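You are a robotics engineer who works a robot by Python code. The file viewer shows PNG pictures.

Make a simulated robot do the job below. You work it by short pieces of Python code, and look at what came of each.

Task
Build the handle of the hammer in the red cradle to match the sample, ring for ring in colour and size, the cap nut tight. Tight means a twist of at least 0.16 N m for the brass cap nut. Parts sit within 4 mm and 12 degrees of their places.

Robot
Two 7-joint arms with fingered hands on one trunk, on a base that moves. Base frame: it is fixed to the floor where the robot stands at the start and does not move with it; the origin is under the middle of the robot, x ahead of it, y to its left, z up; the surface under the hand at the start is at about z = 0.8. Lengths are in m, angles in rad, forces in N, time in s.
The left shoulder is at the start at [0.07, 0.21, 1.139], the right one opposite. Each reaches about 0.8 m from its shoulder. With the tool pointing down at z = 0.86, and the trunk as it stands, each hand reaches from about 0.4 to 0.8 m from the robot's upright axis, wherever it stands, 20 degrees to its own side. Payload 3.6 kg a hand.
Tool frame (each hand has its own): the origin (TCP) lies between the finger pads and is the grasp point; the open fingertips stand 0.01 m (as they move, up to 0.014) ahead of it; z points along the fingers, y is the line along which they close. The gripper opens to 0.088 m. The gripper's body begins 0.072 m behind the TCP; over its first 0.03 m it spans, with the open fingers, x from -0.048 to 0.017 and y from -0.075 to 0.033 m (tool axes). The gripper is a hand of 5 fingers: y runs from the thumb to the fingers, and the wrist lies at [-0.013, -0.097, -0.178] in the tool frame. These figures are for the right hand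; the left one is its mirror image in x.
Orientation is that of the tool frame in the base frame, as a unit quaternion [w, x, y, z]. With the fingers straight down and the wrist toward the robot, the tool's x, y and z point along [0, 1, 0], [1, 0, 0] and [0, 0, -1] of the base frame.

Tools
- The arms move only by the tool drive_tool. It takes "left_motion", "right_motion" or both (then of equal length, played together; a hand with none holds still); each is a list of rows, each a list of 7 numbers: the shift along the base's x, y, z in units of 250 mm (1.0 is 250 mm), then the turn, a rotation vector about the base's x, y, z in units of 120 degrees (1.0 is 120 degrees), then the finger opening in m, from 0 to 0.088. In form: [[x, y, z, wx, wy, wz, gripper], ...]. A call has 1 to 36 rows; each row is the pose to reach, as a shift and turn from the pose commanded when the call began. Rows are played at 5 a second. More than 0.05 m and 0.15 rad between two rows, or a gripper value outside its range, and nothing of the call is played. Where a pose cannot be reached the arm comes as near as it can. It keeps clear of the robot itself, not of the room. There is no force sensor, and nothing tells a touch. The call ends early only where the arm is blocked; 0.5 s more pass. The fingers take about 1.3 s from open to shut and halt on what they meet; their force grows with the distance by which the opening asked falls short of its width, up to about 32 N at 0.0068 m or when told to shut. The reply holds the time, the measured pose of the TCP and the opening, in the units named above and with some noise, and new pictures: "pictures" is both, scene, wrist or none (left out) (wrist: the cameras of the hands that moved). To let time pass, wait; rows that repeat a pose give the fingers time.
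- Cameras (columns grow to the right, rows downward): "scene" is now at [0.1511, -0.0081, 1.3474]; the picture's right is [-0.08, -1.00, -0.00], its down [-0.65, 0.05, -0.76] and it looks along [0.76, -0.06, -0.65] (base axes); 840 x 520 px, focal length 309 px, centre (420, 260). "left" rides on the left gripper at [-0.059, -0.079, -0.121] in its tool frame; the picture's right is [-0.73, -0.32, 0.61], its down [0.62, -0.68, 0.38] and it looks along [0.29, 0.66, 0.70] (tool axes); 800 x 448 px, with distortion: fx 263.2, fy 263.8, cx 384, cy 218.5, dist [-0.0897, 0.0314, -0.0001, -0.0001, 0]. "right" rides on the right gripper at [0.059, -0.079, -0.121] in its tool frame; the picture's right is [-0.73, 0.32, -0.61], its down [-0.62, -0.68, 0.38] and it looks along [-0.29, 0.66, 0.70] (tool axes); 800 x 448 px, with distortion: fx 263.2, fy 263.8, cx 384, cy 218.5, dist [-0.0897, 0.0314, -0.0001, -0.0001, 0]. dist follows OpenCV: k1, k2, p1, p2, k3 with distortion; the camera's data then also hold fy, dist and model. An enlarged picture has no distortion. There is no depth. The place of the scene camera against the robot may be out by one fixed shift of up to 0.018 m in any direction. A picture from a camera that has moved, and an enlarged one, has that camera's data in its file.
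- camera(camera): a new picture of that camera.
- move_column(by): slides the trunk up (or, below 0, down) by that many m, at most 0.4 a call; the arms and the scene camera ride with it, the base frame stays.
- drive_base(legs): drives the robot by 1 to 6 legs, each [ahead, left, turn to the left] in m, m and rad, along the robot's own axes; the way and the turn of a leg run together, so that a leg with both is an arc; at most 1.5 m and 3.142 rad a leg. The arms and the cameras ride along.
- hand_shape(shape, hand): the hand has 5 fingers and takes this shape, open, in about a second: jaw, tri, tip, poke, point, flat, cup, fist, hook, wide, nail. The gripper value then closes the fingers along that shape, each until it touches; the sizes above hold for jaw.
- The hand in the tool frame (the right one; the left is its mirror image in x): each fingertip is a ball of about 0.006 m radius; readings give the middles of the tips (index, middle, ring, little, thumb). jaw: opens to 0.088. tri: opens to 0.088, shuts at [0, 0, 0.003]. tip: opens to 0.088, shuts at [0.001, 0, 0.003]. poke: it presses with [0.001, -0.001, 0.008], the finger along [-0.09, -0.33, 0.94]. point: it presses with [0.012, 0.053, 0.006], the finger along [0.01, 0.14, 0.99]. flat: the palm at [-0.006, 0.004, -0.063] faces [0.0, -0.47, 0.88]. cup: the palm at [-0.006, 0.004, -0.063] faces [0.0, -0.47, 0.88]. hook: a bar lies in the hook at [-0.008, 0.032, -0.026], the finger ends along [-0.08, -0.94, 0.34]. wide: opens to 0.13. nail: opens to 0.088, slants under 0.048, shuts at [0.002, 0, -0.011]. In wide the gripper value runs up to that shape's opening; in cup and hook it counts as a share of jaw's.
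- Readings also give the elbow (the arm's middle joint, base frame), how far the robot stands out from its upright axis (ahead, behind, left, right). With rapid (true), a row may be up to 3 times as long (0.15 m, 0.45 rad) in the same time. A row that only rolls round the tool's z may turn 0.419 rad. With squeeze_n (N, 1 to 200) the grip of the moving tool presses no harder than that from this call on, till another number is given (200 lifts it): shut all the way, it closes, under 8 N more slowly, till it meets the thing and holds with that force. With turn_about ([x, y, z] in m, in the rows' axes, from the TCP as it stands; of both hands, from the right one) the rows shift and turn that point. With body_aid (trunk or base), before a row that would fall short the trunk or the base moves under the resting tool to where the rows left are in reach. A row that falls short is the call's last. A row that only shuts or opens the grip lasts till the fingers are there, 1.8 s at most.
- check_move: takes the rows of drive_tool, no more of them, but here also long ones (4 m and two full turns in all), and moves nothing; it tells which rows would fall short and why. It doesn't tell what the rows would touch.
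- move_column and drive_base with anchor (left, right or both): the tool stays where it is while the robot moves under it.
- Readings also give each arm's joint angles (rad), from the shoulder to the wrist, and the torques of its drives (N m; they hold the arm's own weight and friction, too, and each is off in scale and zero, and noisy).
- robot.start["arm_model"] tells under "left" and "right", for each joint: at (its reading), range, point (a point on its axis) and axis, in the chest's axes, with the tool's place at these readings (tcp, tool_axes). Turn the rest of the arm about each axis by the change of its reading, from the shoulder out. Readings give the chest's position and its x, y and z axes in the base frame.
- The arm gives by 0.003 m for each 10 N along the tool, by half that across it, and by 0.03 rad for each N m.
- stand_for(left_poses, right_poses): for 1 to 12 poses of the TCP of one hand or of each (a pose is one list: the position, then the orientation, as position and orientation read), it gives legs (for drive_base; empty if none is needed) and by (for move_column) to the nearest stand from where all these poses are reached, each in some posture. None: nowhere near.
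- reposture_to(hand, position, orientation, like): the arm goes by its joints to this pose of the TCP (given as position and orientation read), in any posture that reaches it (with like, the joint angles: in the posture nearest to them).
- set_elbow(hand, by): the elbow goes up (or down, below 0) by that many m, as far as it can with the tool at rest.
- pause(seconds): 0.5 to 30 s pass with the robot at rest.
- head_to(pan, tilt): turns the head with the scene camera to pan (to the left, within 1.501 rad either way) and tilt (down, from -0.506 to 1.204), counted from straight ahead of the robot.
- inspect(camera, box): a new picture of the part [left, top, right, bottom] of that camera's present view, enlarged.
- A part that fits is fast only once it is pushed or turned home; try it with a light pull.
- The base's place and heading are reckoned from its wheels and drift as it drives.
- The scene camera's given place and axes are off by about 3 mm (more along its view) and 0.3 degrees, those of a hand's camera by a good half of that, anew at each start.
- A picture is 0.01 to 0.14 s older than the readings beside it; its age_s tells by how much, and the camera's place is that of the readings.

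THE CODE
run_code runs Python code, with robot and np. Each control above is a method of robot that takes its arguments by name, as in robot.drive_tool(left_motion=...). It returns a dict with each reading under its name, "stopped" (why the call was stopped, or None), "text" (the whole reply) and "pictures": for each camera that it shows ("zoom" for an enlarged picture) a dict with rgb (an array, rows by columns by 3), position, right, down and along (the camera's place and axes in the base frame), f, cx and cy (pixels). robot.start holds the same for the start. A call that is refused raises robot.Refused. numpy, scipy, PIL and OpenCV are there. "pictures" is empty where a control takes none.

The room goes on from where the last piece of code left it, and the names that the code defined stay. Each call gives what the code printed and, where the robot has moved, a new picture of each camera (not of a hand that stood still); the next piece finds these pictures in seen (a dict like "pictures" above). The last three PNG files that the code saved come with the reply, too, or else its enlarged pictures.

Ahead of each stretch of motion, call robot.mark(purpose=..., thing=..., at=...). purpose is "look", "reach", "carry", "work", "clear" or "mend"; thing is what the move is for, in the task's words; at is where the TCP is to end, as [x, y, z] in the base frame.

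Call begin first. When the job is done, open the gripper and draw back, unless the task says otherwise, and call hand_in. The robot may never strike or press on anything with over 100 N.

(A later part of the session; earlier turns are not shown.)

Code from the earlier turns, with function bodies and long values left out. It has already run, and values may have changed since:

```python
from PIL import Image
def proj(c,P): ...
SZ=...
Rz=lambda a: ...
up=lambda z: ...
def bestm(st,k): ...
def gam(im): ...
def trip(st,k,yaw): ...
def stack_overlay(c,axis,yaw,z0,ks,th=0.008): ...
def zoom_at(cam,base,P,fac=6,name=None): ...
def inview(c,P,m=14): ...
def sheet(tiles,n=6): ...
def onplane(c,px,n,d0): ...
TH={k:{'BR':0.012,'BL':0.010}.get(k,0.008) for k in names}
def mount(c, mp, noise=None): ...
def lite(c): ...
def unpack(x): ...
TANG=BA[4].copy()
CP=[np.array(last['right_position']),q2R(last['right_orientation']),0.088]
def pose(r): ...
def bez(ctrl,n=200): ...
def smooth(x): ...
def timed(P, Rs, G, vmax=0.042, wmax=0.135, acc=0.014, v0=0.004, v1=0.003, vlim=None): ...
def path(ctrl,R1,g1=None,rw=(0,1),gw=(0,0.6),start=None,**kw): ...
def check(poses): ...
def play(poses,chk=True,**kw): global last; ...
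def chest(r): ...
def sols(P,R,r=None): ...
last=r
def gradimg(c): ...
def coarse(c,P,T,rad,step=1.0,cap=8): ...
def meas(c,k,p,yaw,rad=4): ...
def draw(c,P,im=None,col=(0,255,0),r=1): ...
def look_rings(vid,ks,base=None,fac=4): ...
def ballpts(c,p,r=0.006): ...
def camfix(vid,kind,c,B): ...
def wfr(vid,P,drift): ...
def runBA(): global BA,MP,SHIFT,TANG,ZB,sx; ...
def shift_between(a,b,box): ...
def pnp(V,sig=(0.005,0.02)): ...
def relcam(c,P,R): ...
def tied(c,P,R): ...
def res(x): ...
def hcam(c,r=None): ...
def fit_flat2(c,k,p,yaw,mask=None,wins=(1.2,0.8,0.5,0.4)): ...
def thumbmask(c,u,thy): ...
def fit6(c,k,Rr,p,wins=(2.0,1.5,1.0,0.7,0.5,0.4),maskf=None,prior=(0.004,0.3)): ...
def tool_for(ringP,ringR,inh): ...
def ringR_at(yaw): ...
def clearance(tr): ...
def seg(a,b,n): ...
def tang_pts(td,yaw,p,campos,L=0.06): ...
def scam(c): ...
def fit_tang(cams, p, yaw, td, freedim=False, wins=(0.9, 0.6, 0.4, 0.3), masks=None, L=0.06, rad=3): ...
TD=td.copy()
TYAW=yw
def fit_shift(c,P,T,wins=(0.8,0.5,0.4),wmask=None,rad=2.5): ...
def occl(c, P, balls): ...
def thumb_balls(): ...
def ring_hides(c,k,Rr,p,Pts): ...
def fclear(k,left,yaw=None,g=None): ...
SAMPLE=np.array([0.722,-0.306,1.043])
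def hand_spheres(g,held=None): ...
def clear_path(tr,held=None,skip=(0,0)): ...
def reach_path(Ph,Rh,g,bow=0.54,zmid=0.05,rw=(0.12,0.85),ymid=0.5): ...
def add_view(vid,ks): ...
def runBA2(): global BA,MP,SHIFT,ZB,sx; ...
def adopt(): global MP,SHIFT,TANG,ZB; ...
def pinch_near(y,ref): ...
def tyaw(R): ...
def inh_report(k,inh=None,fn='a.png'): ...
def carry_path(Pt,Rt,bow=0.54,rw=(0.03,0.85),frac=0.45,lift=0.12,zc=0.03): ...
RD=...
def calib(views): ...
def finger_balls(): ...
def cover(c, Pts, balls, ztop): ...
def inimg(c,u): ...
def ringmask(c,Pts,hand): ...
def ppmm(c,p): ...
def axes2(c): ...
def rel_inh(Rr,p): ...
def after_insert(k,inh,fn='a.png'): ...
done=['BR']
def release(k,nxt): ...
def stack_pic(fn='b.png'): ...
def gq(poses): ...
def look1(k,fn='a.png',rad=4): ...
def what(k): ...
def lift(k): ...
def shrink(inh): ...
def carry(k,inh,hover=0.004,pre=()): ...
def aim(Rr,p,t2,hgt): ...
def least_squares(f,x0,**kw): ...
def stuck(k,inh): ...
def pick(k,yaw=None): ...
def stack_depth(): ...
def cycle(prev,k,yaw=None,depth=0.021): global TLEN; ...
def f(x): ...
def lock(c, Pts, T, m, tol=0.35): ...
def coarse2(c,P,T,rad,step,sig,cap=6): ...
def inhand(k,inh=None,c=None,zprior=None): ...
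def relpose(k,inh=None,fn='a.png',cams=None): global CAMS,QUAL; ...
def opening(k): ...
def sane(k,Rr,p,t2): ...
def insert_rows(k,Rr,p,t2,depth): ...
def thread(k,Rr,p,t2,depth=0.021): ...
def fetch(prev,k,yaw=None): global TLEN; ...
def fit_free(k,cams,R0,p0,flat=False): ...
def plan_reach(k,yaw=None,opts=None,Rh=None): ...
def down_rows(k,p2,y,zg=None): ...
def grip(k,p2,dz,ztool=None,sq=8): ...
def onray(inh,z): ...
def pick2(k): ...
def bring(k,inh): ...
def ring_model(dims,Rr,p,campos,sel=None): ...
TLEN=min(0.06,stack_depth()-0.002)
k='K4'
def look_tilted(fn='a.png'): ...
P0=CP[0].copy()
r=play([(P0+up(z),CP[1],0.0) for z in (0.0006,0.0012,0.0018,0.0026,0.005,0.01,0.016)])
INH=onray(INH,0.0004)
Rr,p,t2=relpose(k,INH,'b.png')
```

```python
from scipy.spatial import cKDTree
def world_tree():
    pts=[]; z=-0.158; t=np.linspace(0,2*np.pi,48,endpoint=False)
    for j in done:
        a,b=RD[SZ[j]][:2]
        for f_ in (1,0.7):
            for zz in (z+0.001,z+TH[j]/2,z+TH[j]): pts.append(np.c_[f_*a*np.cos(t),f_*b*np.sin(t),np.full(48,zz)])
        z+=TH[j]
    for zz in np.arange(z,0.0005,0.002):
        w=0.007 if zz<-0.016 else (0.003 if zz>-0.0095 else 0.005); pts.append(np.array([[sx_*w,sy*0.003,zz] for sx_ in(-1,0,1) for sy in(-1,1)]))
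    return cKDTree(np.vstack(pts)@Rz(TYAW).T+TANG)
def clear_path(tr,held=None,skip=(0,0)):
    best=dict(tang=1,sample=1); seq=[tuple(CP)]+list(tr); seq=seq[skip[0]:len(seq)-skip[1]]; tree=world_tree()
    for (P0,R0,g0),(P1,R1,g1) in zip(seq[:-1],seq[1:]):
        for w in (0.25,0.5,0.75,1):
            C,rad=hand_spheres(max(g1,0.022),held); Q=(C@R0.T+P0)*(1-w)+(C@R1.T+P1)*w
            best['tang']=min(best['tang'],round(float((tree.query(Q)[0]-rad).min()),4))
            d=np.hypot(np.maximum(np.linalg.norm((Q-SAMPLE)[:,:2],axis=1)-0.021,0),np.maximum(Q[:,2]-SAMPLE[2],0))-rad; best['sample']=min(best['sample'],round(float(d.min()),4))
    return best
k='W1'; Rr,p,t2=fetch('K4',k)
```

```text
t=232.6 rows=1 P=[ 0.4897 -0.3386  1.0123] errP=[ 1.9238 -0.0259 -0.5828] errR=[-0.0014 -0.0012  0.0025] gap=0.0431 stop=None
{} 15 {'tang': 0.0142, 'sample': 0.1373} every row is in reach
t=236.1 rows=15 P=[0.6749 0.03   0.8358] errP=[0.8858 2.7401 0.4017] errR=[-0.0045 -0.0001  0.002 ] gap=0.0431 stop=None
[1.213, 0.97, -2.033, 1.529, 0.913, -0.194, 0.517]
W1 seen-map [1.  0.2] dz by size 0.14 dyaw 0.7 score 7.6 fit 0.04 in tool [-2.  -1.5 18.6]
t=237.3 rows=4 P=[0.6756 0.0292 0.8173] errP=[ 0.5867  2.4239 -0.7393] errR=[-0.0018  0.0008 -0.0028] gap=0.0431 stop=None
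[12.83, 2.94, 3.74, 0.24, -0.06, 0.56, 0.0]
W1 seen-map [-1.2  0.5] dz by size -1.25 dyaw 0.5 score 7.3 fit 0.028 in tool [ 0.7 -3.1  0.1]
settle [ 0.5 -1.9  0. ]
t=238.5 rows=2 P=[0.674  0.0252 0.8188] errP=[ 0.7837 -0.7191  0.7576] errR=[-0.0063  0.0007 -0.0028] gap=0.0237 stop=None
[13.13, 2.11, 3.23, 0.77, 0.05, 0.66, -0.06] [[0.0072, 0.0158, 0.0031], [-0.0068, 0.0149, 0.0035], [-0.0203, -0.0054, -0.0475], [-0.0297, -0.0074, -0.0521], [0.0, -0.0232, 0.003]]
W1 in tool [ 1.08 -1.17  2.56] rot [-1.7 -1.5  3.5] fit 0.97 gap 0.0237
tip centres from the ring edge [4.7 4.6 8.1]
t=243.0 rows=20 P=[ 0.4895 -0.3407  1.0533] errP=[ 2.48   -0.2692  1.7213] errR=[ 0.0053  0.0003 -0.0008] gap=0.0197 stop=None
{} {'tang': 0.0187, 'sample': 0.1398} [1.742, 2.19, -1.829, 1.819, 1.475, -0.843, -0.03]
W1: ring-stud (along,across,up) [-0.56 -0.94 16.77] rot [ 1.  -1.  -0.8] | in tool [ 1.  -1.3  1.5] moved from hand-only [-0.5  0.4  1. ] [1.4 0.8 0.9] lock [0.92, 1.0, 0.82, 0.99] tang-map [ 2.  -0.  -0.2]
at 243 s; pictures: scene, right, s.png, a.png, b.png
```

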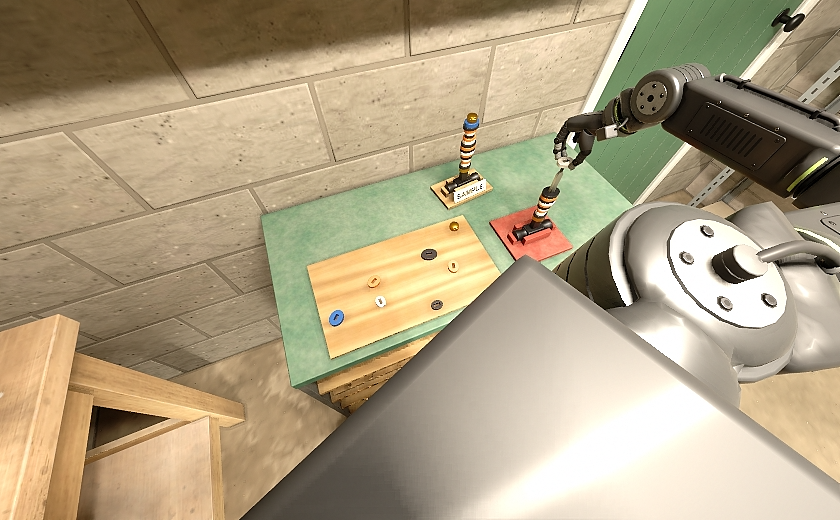

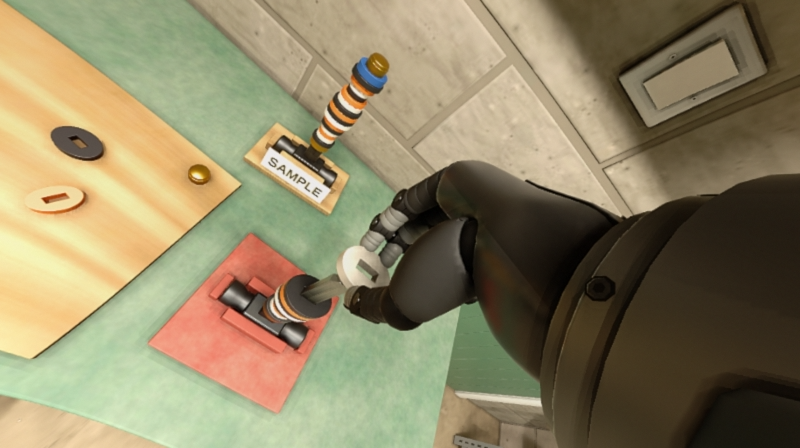

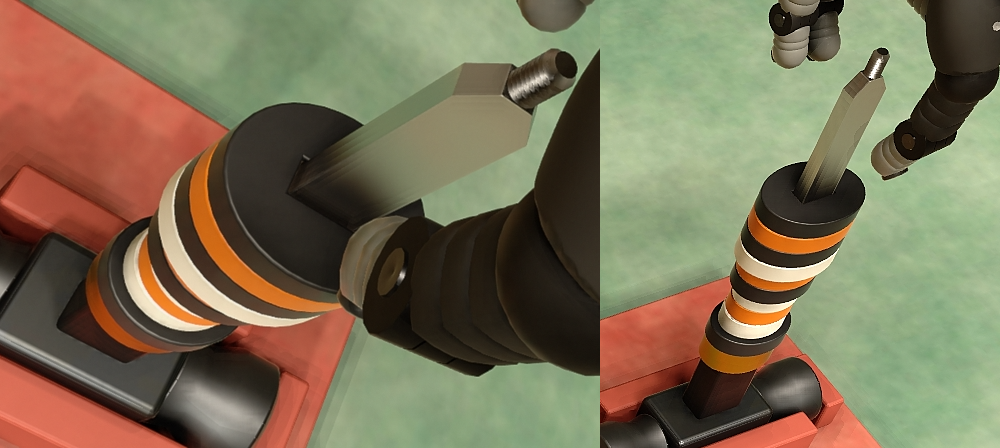

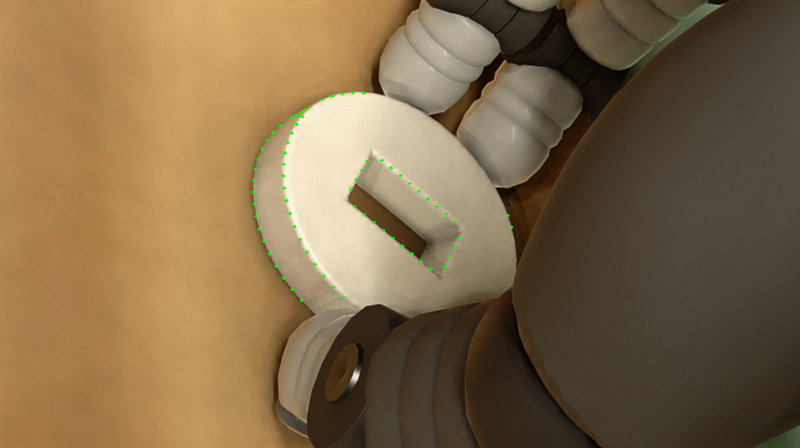

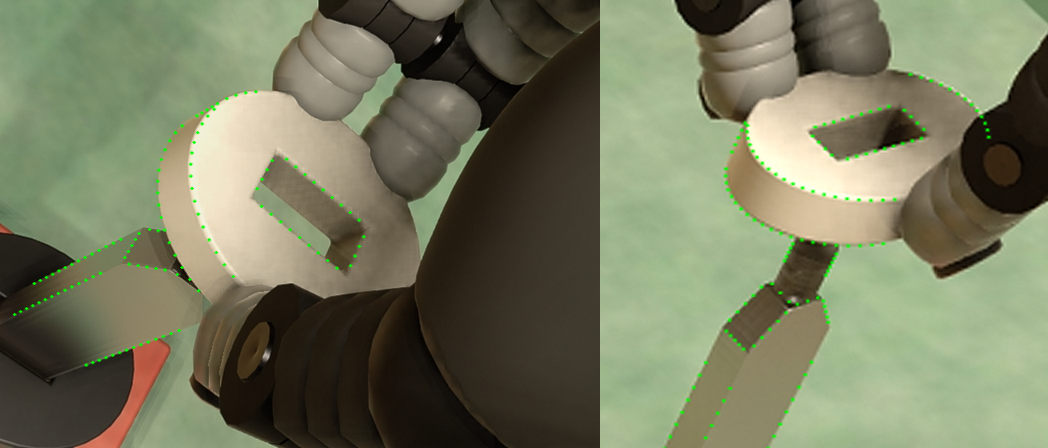

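```python
TBIAS=np.array([0.00045,0.0003,0])
def aim(Rr,p,t2,hgt):
    dR=Rz(TYAW)@Rr.T; P,R=pose(last); Pn=t2+up(hgt)+dR@(P-p)
    real=(P-CP[0])-(t2-TANG-TBIAS)
    return CP[0]+(Pn-P)+0.4*real,dR@CP[1]
thread(k,Rr,p,t2)
```

```text
t=245.2 rows=9 P=[ 0.4875 -0.3405  1.0151] errP=[ 0.8766 -0.9032  0.4793] errR=[-0.0024  0.0016 -0.    ] gap=0.0197 stop=None
in hand shift [-0.1  0.1  0.3] [-0.7 -1.3  1. ] ring-stud [ -0.5  -1.  -22. ] torques [-0.85, -2.46, 5.03, 0.79, -0.02, 0.95, -0.03]
at 245 s; pictures: scene, right, c.png
```

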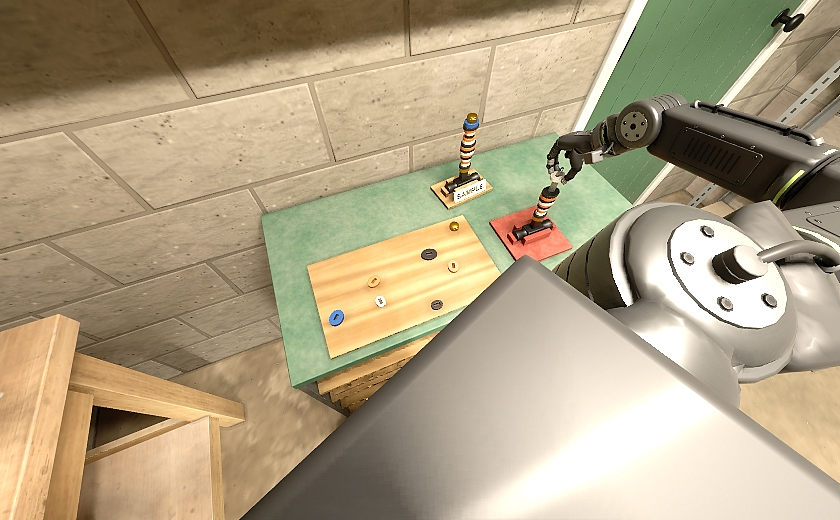

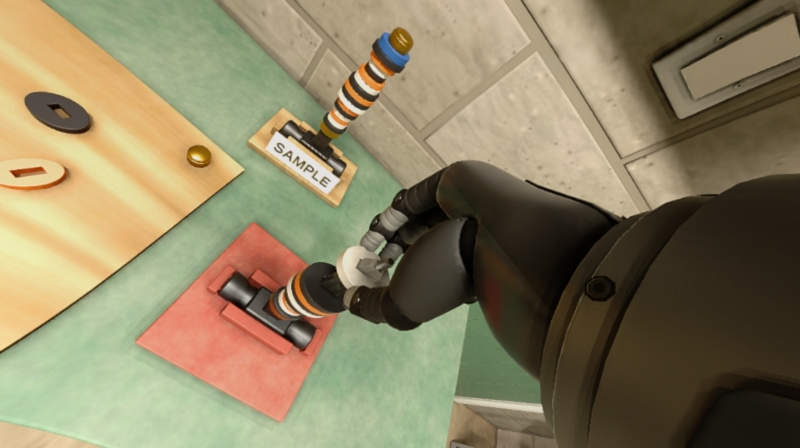

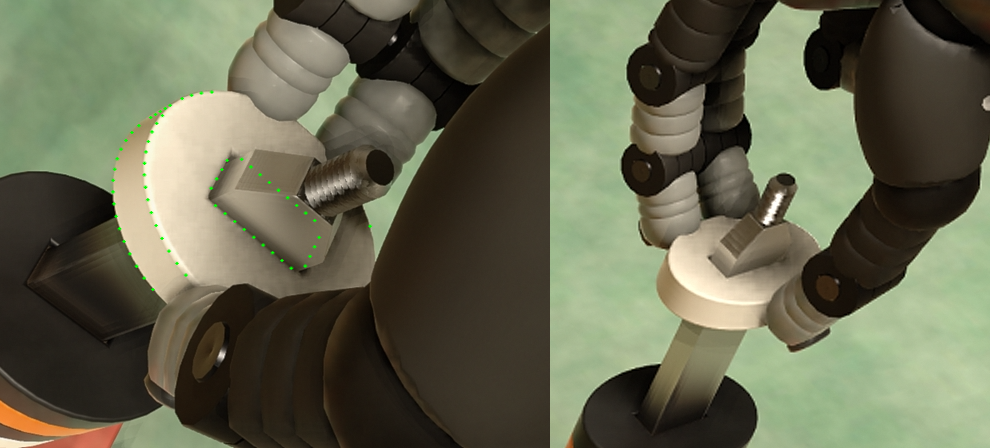

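```python
k='O4'; Rr,p,t2=fetch('W1',k)
```

```text
t=246.8 rows=1 P=[ 0.4877 -0.3404  1.015 ] errP=[ 1.0766 -0.8032  0.3793] errR=[-0.0024  0.0016 -0.    ] gap=0.0422 stop=None
{} 16 {'tang': 0.0149, 'sample': 0.1514} every row is in reach
t=251.1 rows=16 P=[0.6147 0.076  0.8376] errP=[1.64   0.2742 2.2017] errR=[ 0.0023  0.0033 -0.0009] gap=0.0422 stop=None
[1.164, 0.965, -2.058, 1.868, 0.122, -0.689, 1.587]
O4 seen-map [1.5 0.4] dz by size -0.05 dyaw 0.8 score 7.9 fit 0.02 in tool [ 0.1 -0.1 20.4]
t=252.5 rows=4 P=[0.6152 0.0752 0.819 ] errP=[ 0.863  -0.9242  1.6807] errR=[0.    0.    0.003] gap=0.0422 stop=None
[11.95, 3.48, 3.1, 2.54, -0.21, 0.17, -0.06]
O4 seen-map [ 0.4 -0.2] dz by size 0.67 dyaw 0.7 score 7.5 fit 0.028 in tool [ 0.8 -1.5  1.8]
settle [ 0.6 -0.8  0.7]
t=253.7 rows=2 P=[0.6129 0.0762 0.8176] errP=[-0.4443 -0.1938  0.9807] errR=[-0.0012 -0.0016  0.0002] gap=0.0219 stop=None
[10.1, 3.73, 2.13, 2.68, 0.12, 0.15, -0.05] [[0.0072, 0.0164, 0.0027], [-0.0067, 0.0167, 0.0044], [-0.0208, -0.0051, -0.0473], [-0.0303, -0.0064, -0.0514], [0.0003, -0.0188, 0.0028]]
O4 in tool [0.13 0.75 1.75] rot [-0.5 -0.8  0.8] fit 1.0 gap 0.0219
tip centres from the ring edge [3.3 3.5 6.1]
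t=259.0 rows=20 P=[ 0.4846 -0.3389  1.0516] errP=[-0.3462 -0.3246 -0.0059] errR=[0.0002 0.0022 0.0018] gap=0.0219 stop=None
{} {'tang': 0.0207, 'sample': 0.1603} [1.642, 2.189, -1.81, 1.838, 1.475, -0.763, 0.021]
O4: ring-stud (along,across,up) [-1.52  0.   14.49] rot [ 0.9  0.7 -1.8] | in tool [-0.3  1.5  1.6] moved from hand-only [-0.3  0.2  0.4] [1.5 0.4 0.7] lock [1.0, 0.92, 0.97, 0.99] tang-map [0.6 0.6 0.2]
at 259 s; pictures: scene, right, s.png, a.png, b.png
```

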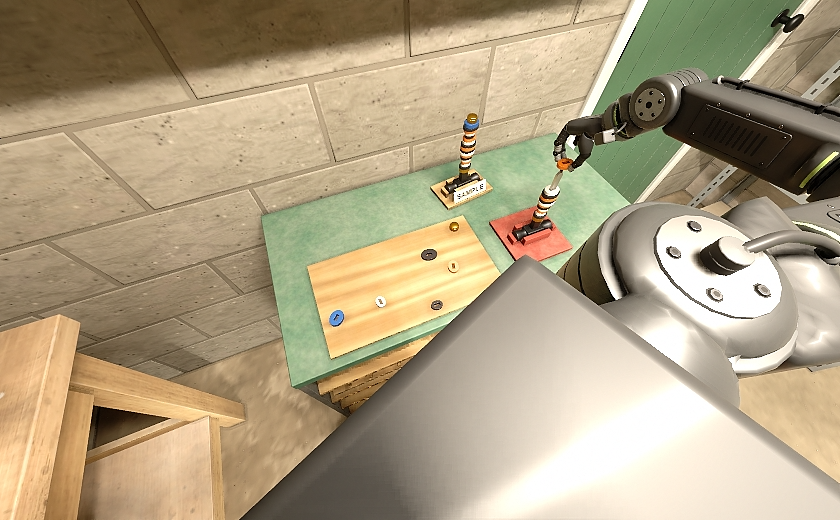

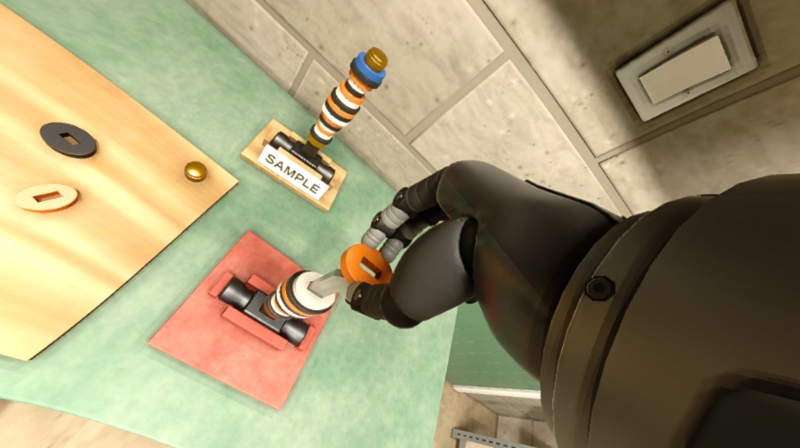

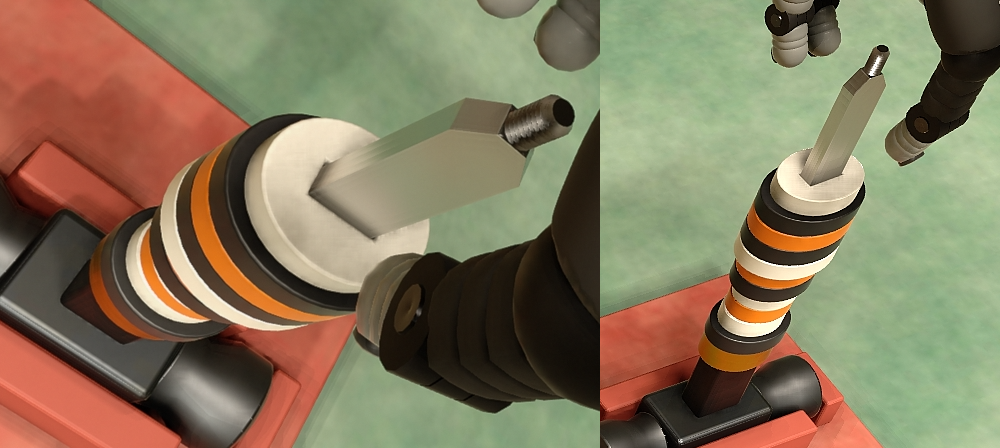

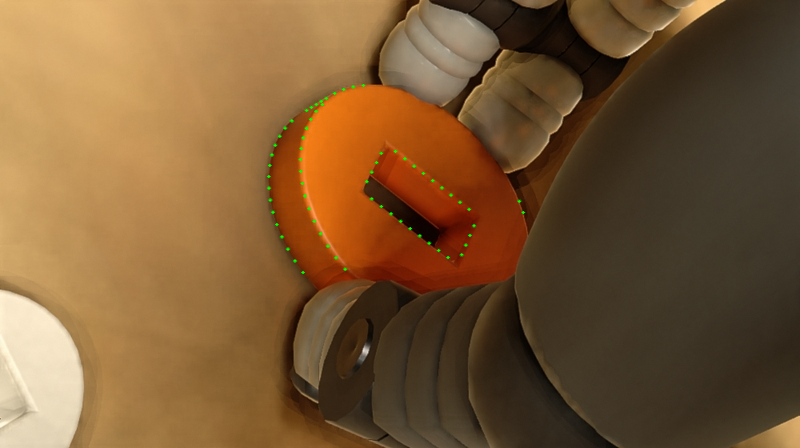

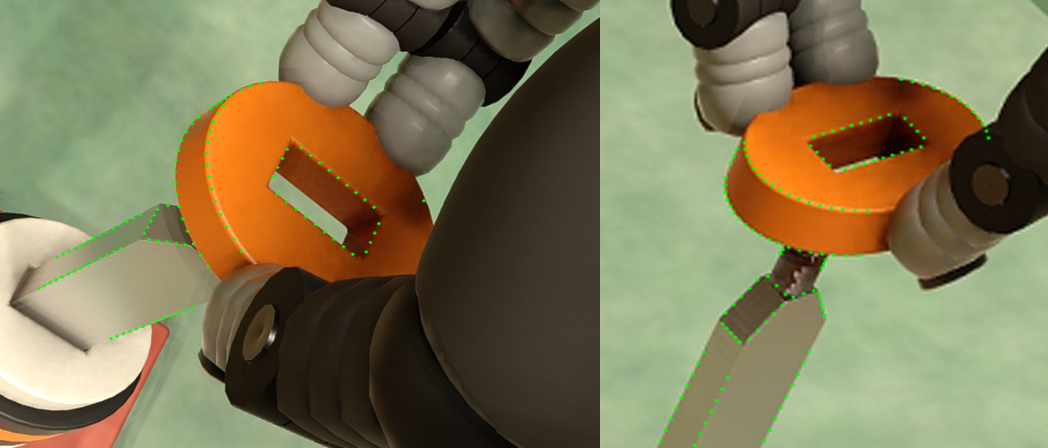

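```python
thread(k,Rr,p,t2)
```

```text
t=261.4 rows=9 P=[ 0.4847 -0.3373  1.0173] errP=[-0.3659  0.1171  1.2786] errR=[ 0.0008 -0.001   0.0023] gap=0.0213 stop=None
in hand shift [-0.4  0.1  0.3] [-0.  -0.4  0.9] ring-stud [  0.5  -0.3 -20. ] torques [-2.07, -0.54, 4.98, 1.01, -0.01, 0.81, 0.0]
at 261 s; pictures: scene, right, c.png
```

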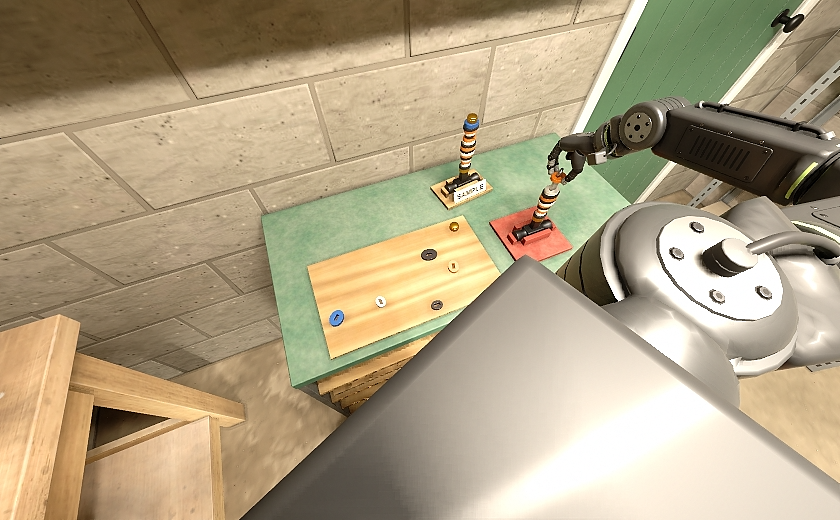

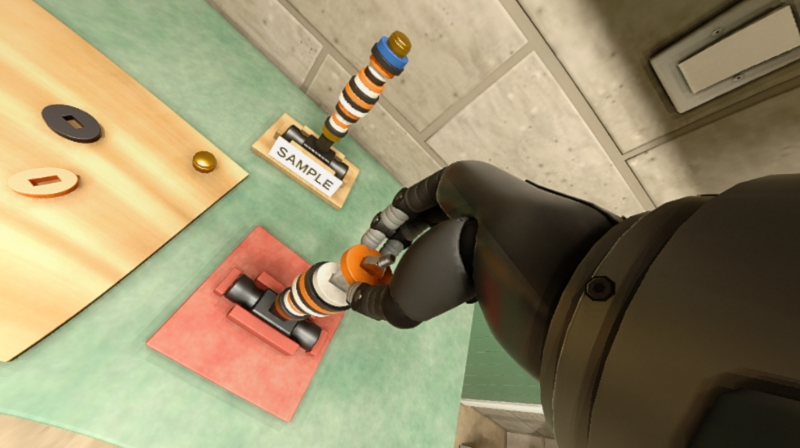

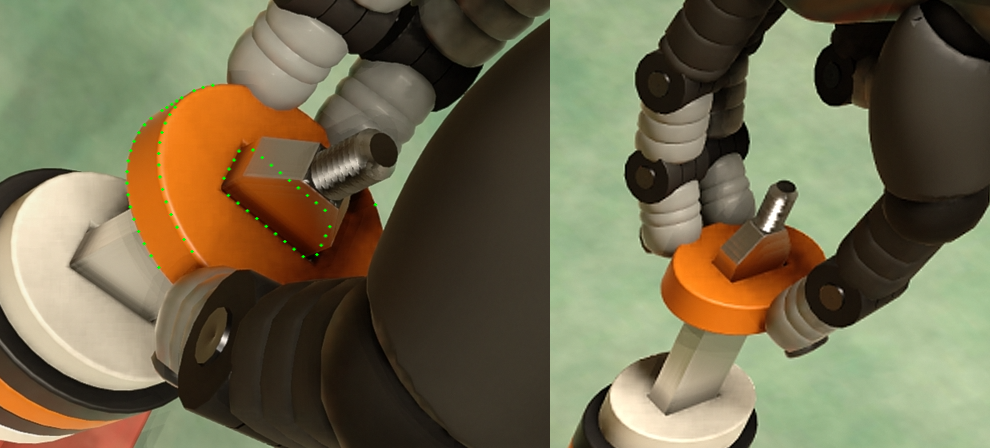

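```python
k='K6'; Rr,p,t2=fetch('O4',k)
```

```text
t=263.2 rows=1 P=[ 0.485  -0.3375  1.0172] errP=[-0.0659 -0.0829  1.1786] errR=[ 0.0008 -0.001   0.0023] gap=0.037 stop=None
{} 14 {'tang': 0.014, 'sample': 0.1624} every row is in reach
t=267.2 rows=14 P=[ 0.4725 -0.0058  0.8351] errP=[-0.7388  1.8376 -0.2983] errR=[-0.0044 -0.0007  0.0002] gap=0.037 stop=None
[0.934, 1.161, -2.143, 2.218, -0.138, -1.299, 2.224]
K6 seen-map [0.1 0.5] dz by size -0.98 dyaw 1.3 score 7.4 fit 0.015 in tool [-0.9  1.1 17.9]
t=268.5 rows=4 P=[ 0.4737 -0.009   0.818 ] errP=[-0.2378 -1.1455 -0.3193] errR=[-0.004   0.002  -0.0017] gap=0.037 stop=None
[5.92, 5.18, 1.54, 3.5, -0.44, -0.22, 0.0]
K6 seen-map [-0.5 -0.6] dz by size -1.27 dyaw 1.9 score 6.9 fit 0.04 in tool [ 0.4 -1.1  0.8]
settle [ 0.3 -0.6  0. ]
t=270.1 rows=2 P=[ 0.4724 -0.0059  0.8182] errP=[-1.0778  1.4837 -0.1184] errR=[-0.004   0.002  -0.0017] gap=0.0164 stop=None
[6.38, 4.87, 1.68, 3.74, -0.39, -0.13, -0.03] [[0.0082, 0.0117, 0.0034], [-0.0082, 0.0117, 0.0035], [-0.0213, -0.0053, -0.0477], [-0.0298, -0.0071, -0.0543], [-0.0001, -0.0163, 0.0015]]
K6 in tool [-0.98 -0.37  1.64] rot [-0.7  0.   1.5] fit 0.96 gap 0.0164
tip centres from the ring edge [3.7 2.5 5. ]
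t=275.0 rows=18 P=[ 0.4879 -0.3365  1.0509] errP=[ 1.6531  1.1888 -0.7033] errR=[-0.0009 -0.0035 -0.0046] gap=0.0152 stop=None
{} {'tang': 0.0231, 'sample': 0.174} [0.916, 2.138, -1.531, 1.85, 1.775, -0.34, 0.021]
K6: ring-stud (along,across,up) [ 1.76 -1.12 13.13] rot [ 0.  -1.7 -1.4] | in tool [-0.9 -0.6  2.1] moved from hand-only [-0.2  0.1  0.2] [ 1.  -0.3  0.6] lock [1.0, 1.0, 0.89, 0.96] tang-map [-0.1 -0.   0.4]
at 275 s; pictures: scene, right, s.png, a.png, b.png
```

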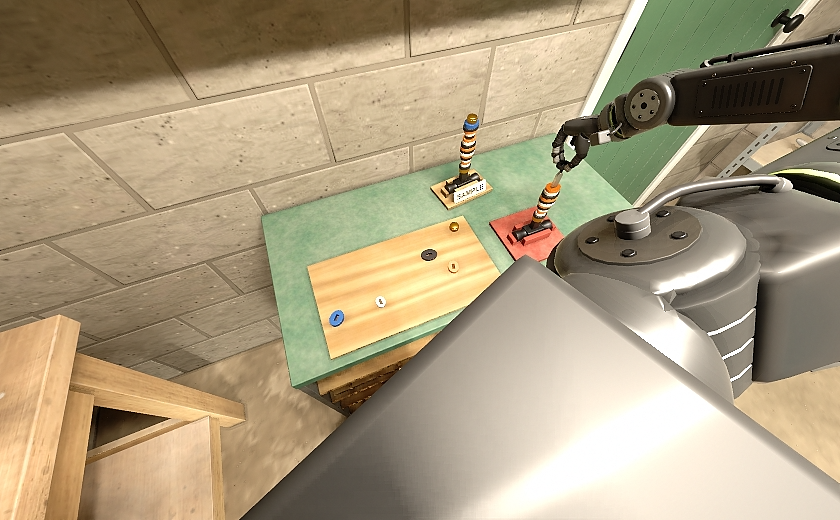

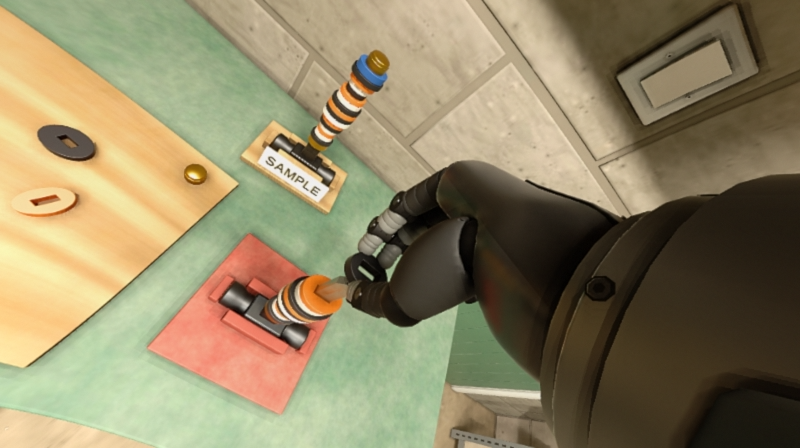

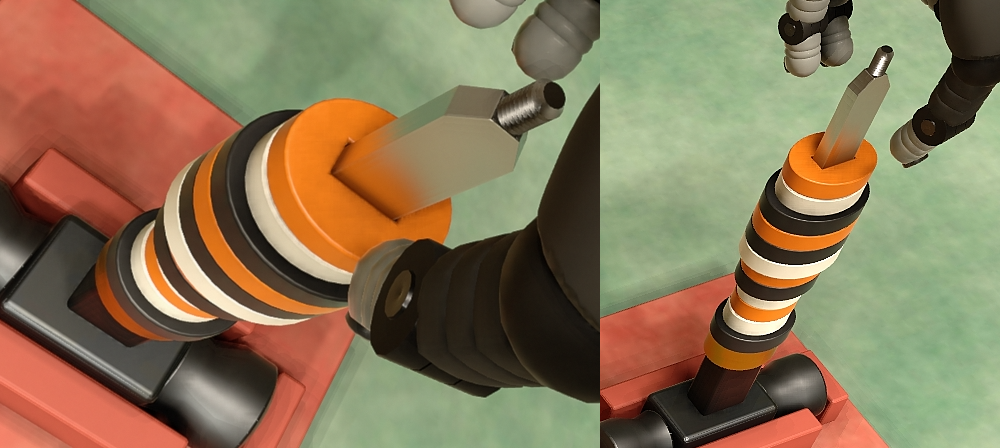

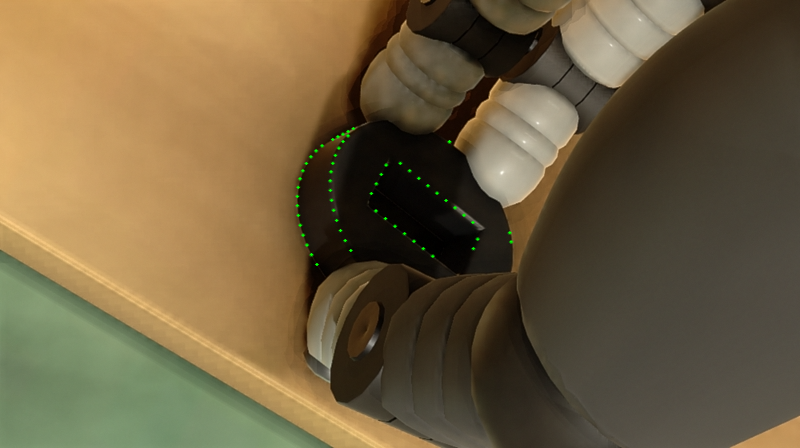

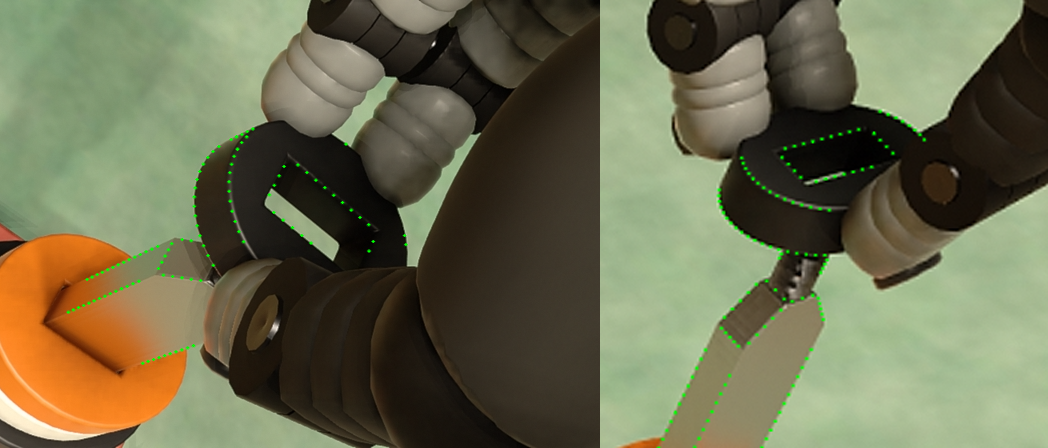

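```python
thread(k,Rr,p,t2)
```

```text
t=277.3 rows=9 P=[ 0.4859 -0.3379  1.0176] errP=[0.2929 0.5339 0.5879] errR=[ 0.0016  0.0011 -0.003 ] gap=0.0151 stop=None
in hand shift [0.1 0.6 0.4] [ 0.4 -0.5 -0.5] ring-stud [ -0.1  -0.  -20.2] torques [-0.8, 8.88, 3.6, -2.15, -0.1, 0.51, -0.05]
at 277 s; pictures: scene, right, c.png
```

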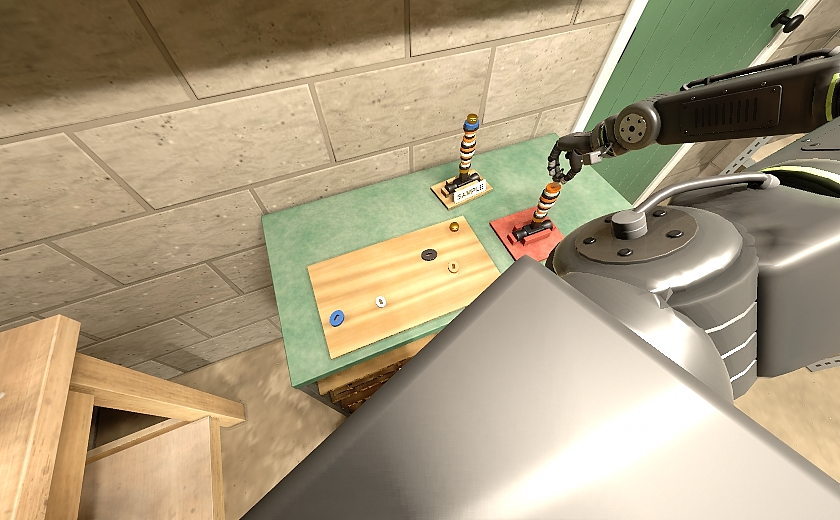

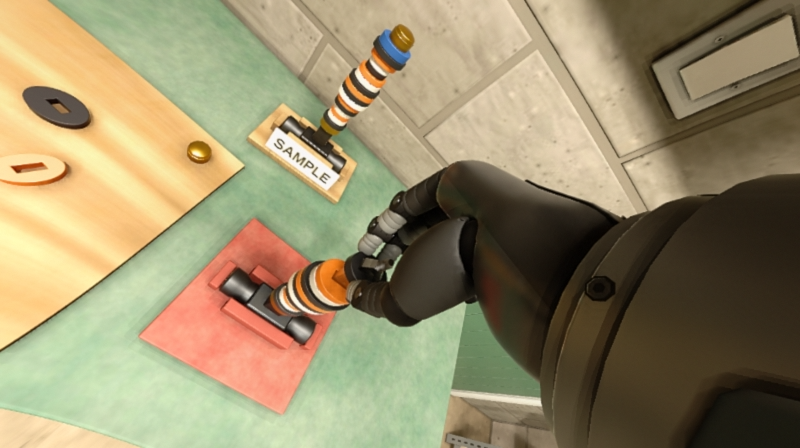

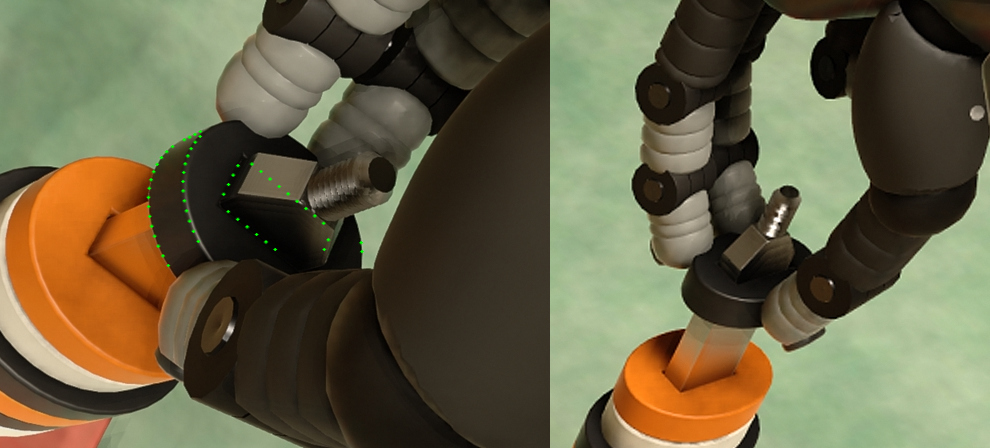

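```python
def stack_height(fn='c.png'):
    j=done[-1]; d0=stack_depth(); out=[]
    cS=scam(zoom_at('scene',scam(robot.camera(camera='scene')['pictures']['scene']),TANG-up(d0/2),10))
    Pt_,Tt=tang_pts(TD,TYAW,TANG,cS['position'],max(d0-0.002,0.018)); m=(Pt_[:,2]>TANG[2]-d0+0.001)*1.0; dT,e=fit_shift(cS,Pt_,Tt,wmask=m,rad=5)
    p0=TANG+dT-up(d0); Pm,T,sel,kind=ring_model(RD[SZ[j]],Rz(TYAW),p0,cS['position']); m=((kind==1)|(kind==4)|(kind==2))*cover(cS,Pm,thumb_balls(),0); dR_,e=fit_shift(cS,Pm,T,wmask=m,rad=3)
    u=proj(cS,p0+dR_)[0]; zs=np.arange(-0.006,0.006,0.0001); uu=proj(cS,p0+np.outer(zs,[0,0,1])); i=np.linalg.norm(uu-u,axis=1).argmin()
    print('stack top below stud: nominal',round(d0*1000,1),'seen',round((d0-zs[i])*1000,1),'side',round(np.linalg.norm(uu[i]-u)/ppmm(cS,p0),2))
    Image.fromarray(draw(cS,np.vstack([Pt_+dT,Pm+dR_]),r=0.6)).save(fn); return d0-zs[i]
def fetch(prev,k,yaw=None):
    global TLEN,SD
    release(prev,k); SD=stack_height('s.png'); TLEN=min(0.06,max(stack_depth()-0.002,0.0175))
    inh=pick(k,yaw); return bring(k,inh)
k='W2'; Rr,p,t2=fetch('K6',k)
```

```text
t=279.0 rows=1 P=[ 0.4856 -0.3383  1.0172] errP=[-0.0071  0.1339  0.1879] errR=[ 0.0016  0.0011 -0.003 ] gap=0.0374 stop=None
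stack top below stud: nominal 42.0 seen 42.8 side 0.38
{} 18 {'tang': 0.0138, 'sample': 0.1601} every row is in reach
t=283.2 rows=18 P=[0.555  0.0956 0.8355] errP=[-3.0018  3.1717  0.1017] errR=[-0.004   0.0003 -0.0038] gap=0.0374 stop=None
[0.67, 1.049, -1.372, 1.773, 1.501, -0.571, -0.826]
W2 seen-map [-2.4  1.3] dz by size -1.24 dyaw 0.0 score 7.8 fit 0.019 in tool [-1.  -1.7 18.3]
t=284.8 rows=4 P=[0.5563 0.0948 0.8182] errP=[-0.4706  1.8154  0.0407] errR=[-0.006   0.0005 -0.0058] gap=0.0378 stop=None
[9.88, 5.45, 3.5, 2.99, 0.15, 0.51, -0.01]
W2 seen-map [-1.2  0.7] dz by size -0.79 dyaw -0.2 score 7.8 fit 0.043 in tool [-0.8 -1.6  1. ]
settle [-0.5 -0.9  0. ]
t=286.3 rows=2 P=[0.5566 0.0935 0.8181] errP=[-0.5484  1.5034 -0.065 ] errR=[-0.004   0.0003  0.0021] gap=0.0173 stop=None
[9.94, 5.24, 3.43, 3.11, 0.3, 0.41, -0.04] [[0.0079, 0.0135, 0.0038], [-0.007, 0.013, 0.003], [-0.0212, -0.0057, -0.0492], [-0.0302, -0.0067, -0.0528], [0.0001, -0.015, 0.0014]]
W2 in tool [-0.48  1.04  2.02] rot [-1.8 -2.4  1.1] fit 1.0 gap 0.0173
tip centres from the ring edge [3.7 2.4 4.9]
t=291.3 rows=22 P=[ 0.4837 -0.3382  1.0521] errP=[-1.255  -0.1028  0.4829] errR=[0.0008 0.0037 0.0006] gap=0.0174 stop=None
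{} {'tang': 0.0226, 'sample': 0.1696} [0.81, 2.145, -1.499, 1.836, 1.969, -0.288, -0.129]
W2: ring-stud (along,across,up) [-1.56  1.82 14.63] rot [ 1.6 -0.6  1.4] | in tool [-1.3  1.   2. ] moved from hand-only [-0.1  0.1  0.2] [1.9 0.8 1. ] lock [0.86, 0.92, 0.8, 0.92] tang-map [0.8 0.  0.2]
at 291 s; pictures: scene, right, s.png, a.png, b.png
```

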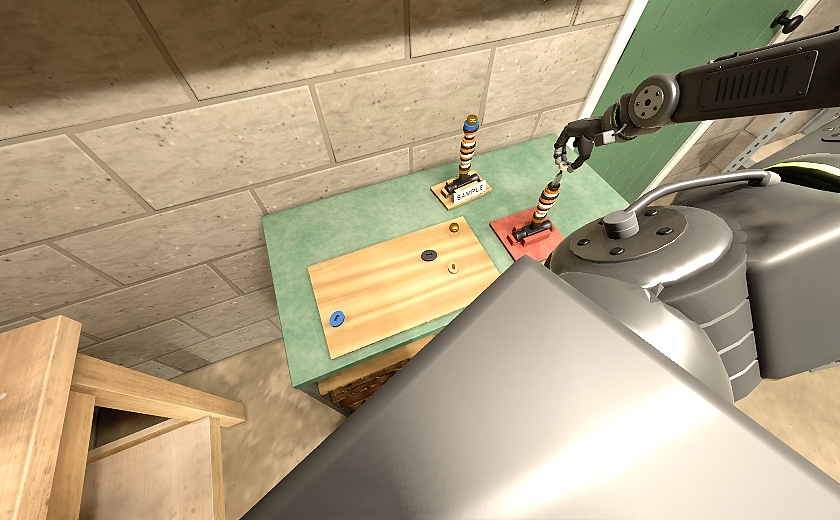

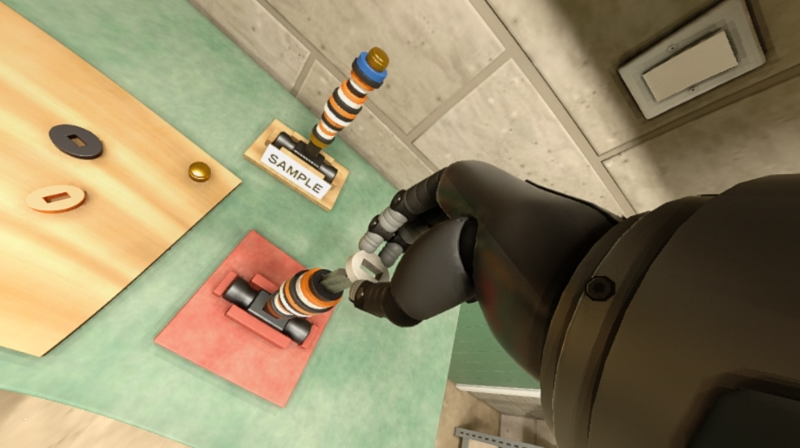

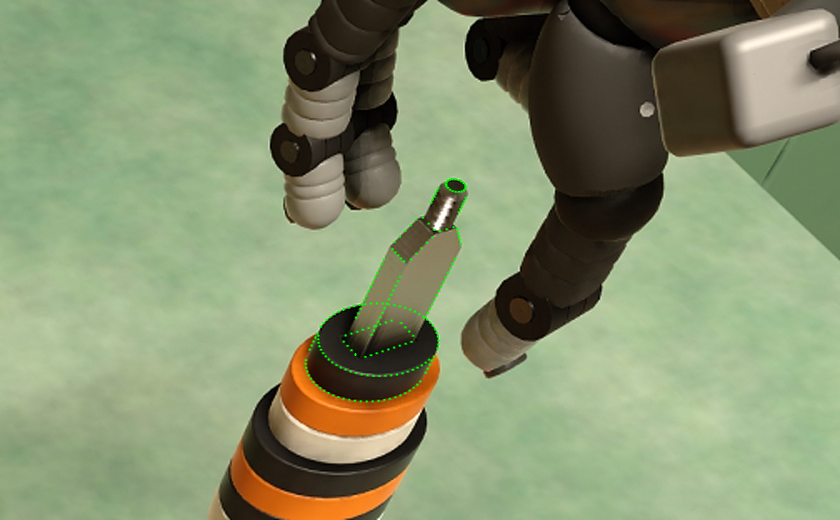

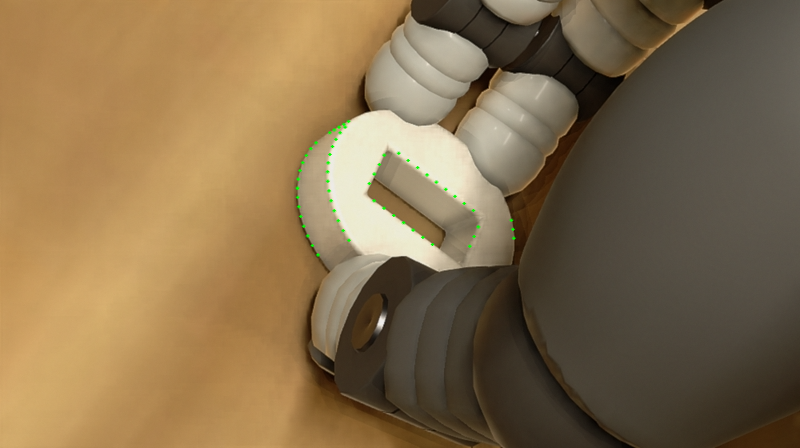

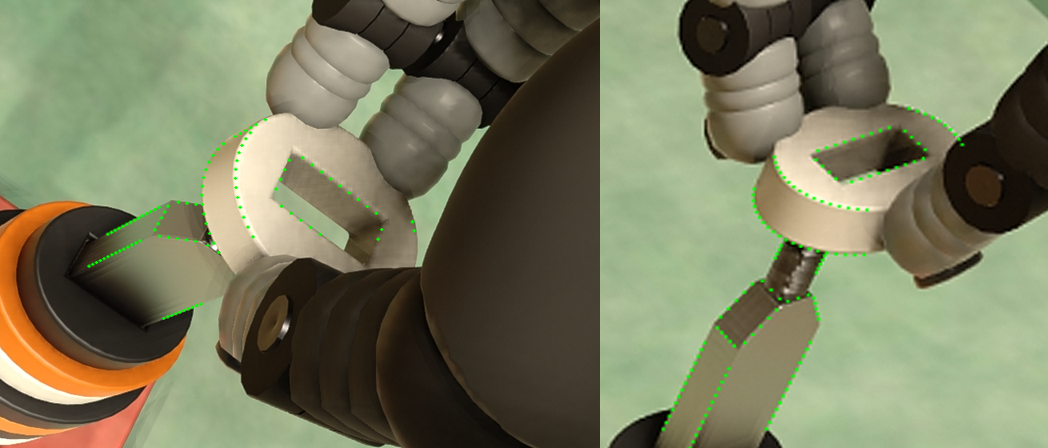

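```python
thread(k,Rr,p,t2)
```

```text
t=293.6 rows=9 P=[ 0.4877 -0.3372  1.0162] errP=[ 1.2409 -0.2791  0.1285] errR=[-0.0037  0.0036 -0.    ] gap=0.0174 stop=None
in hand shift [-0.2  0.1  0. ] [-0.9 -1.3 -1.7] ring-stud [  0.4  -2.7 -21.1] torques [0.75, 10.62, 3.77, -1.85, -0.02, 0.9, 0.02]
at 294 s; pictures: scene, right, c.png
```

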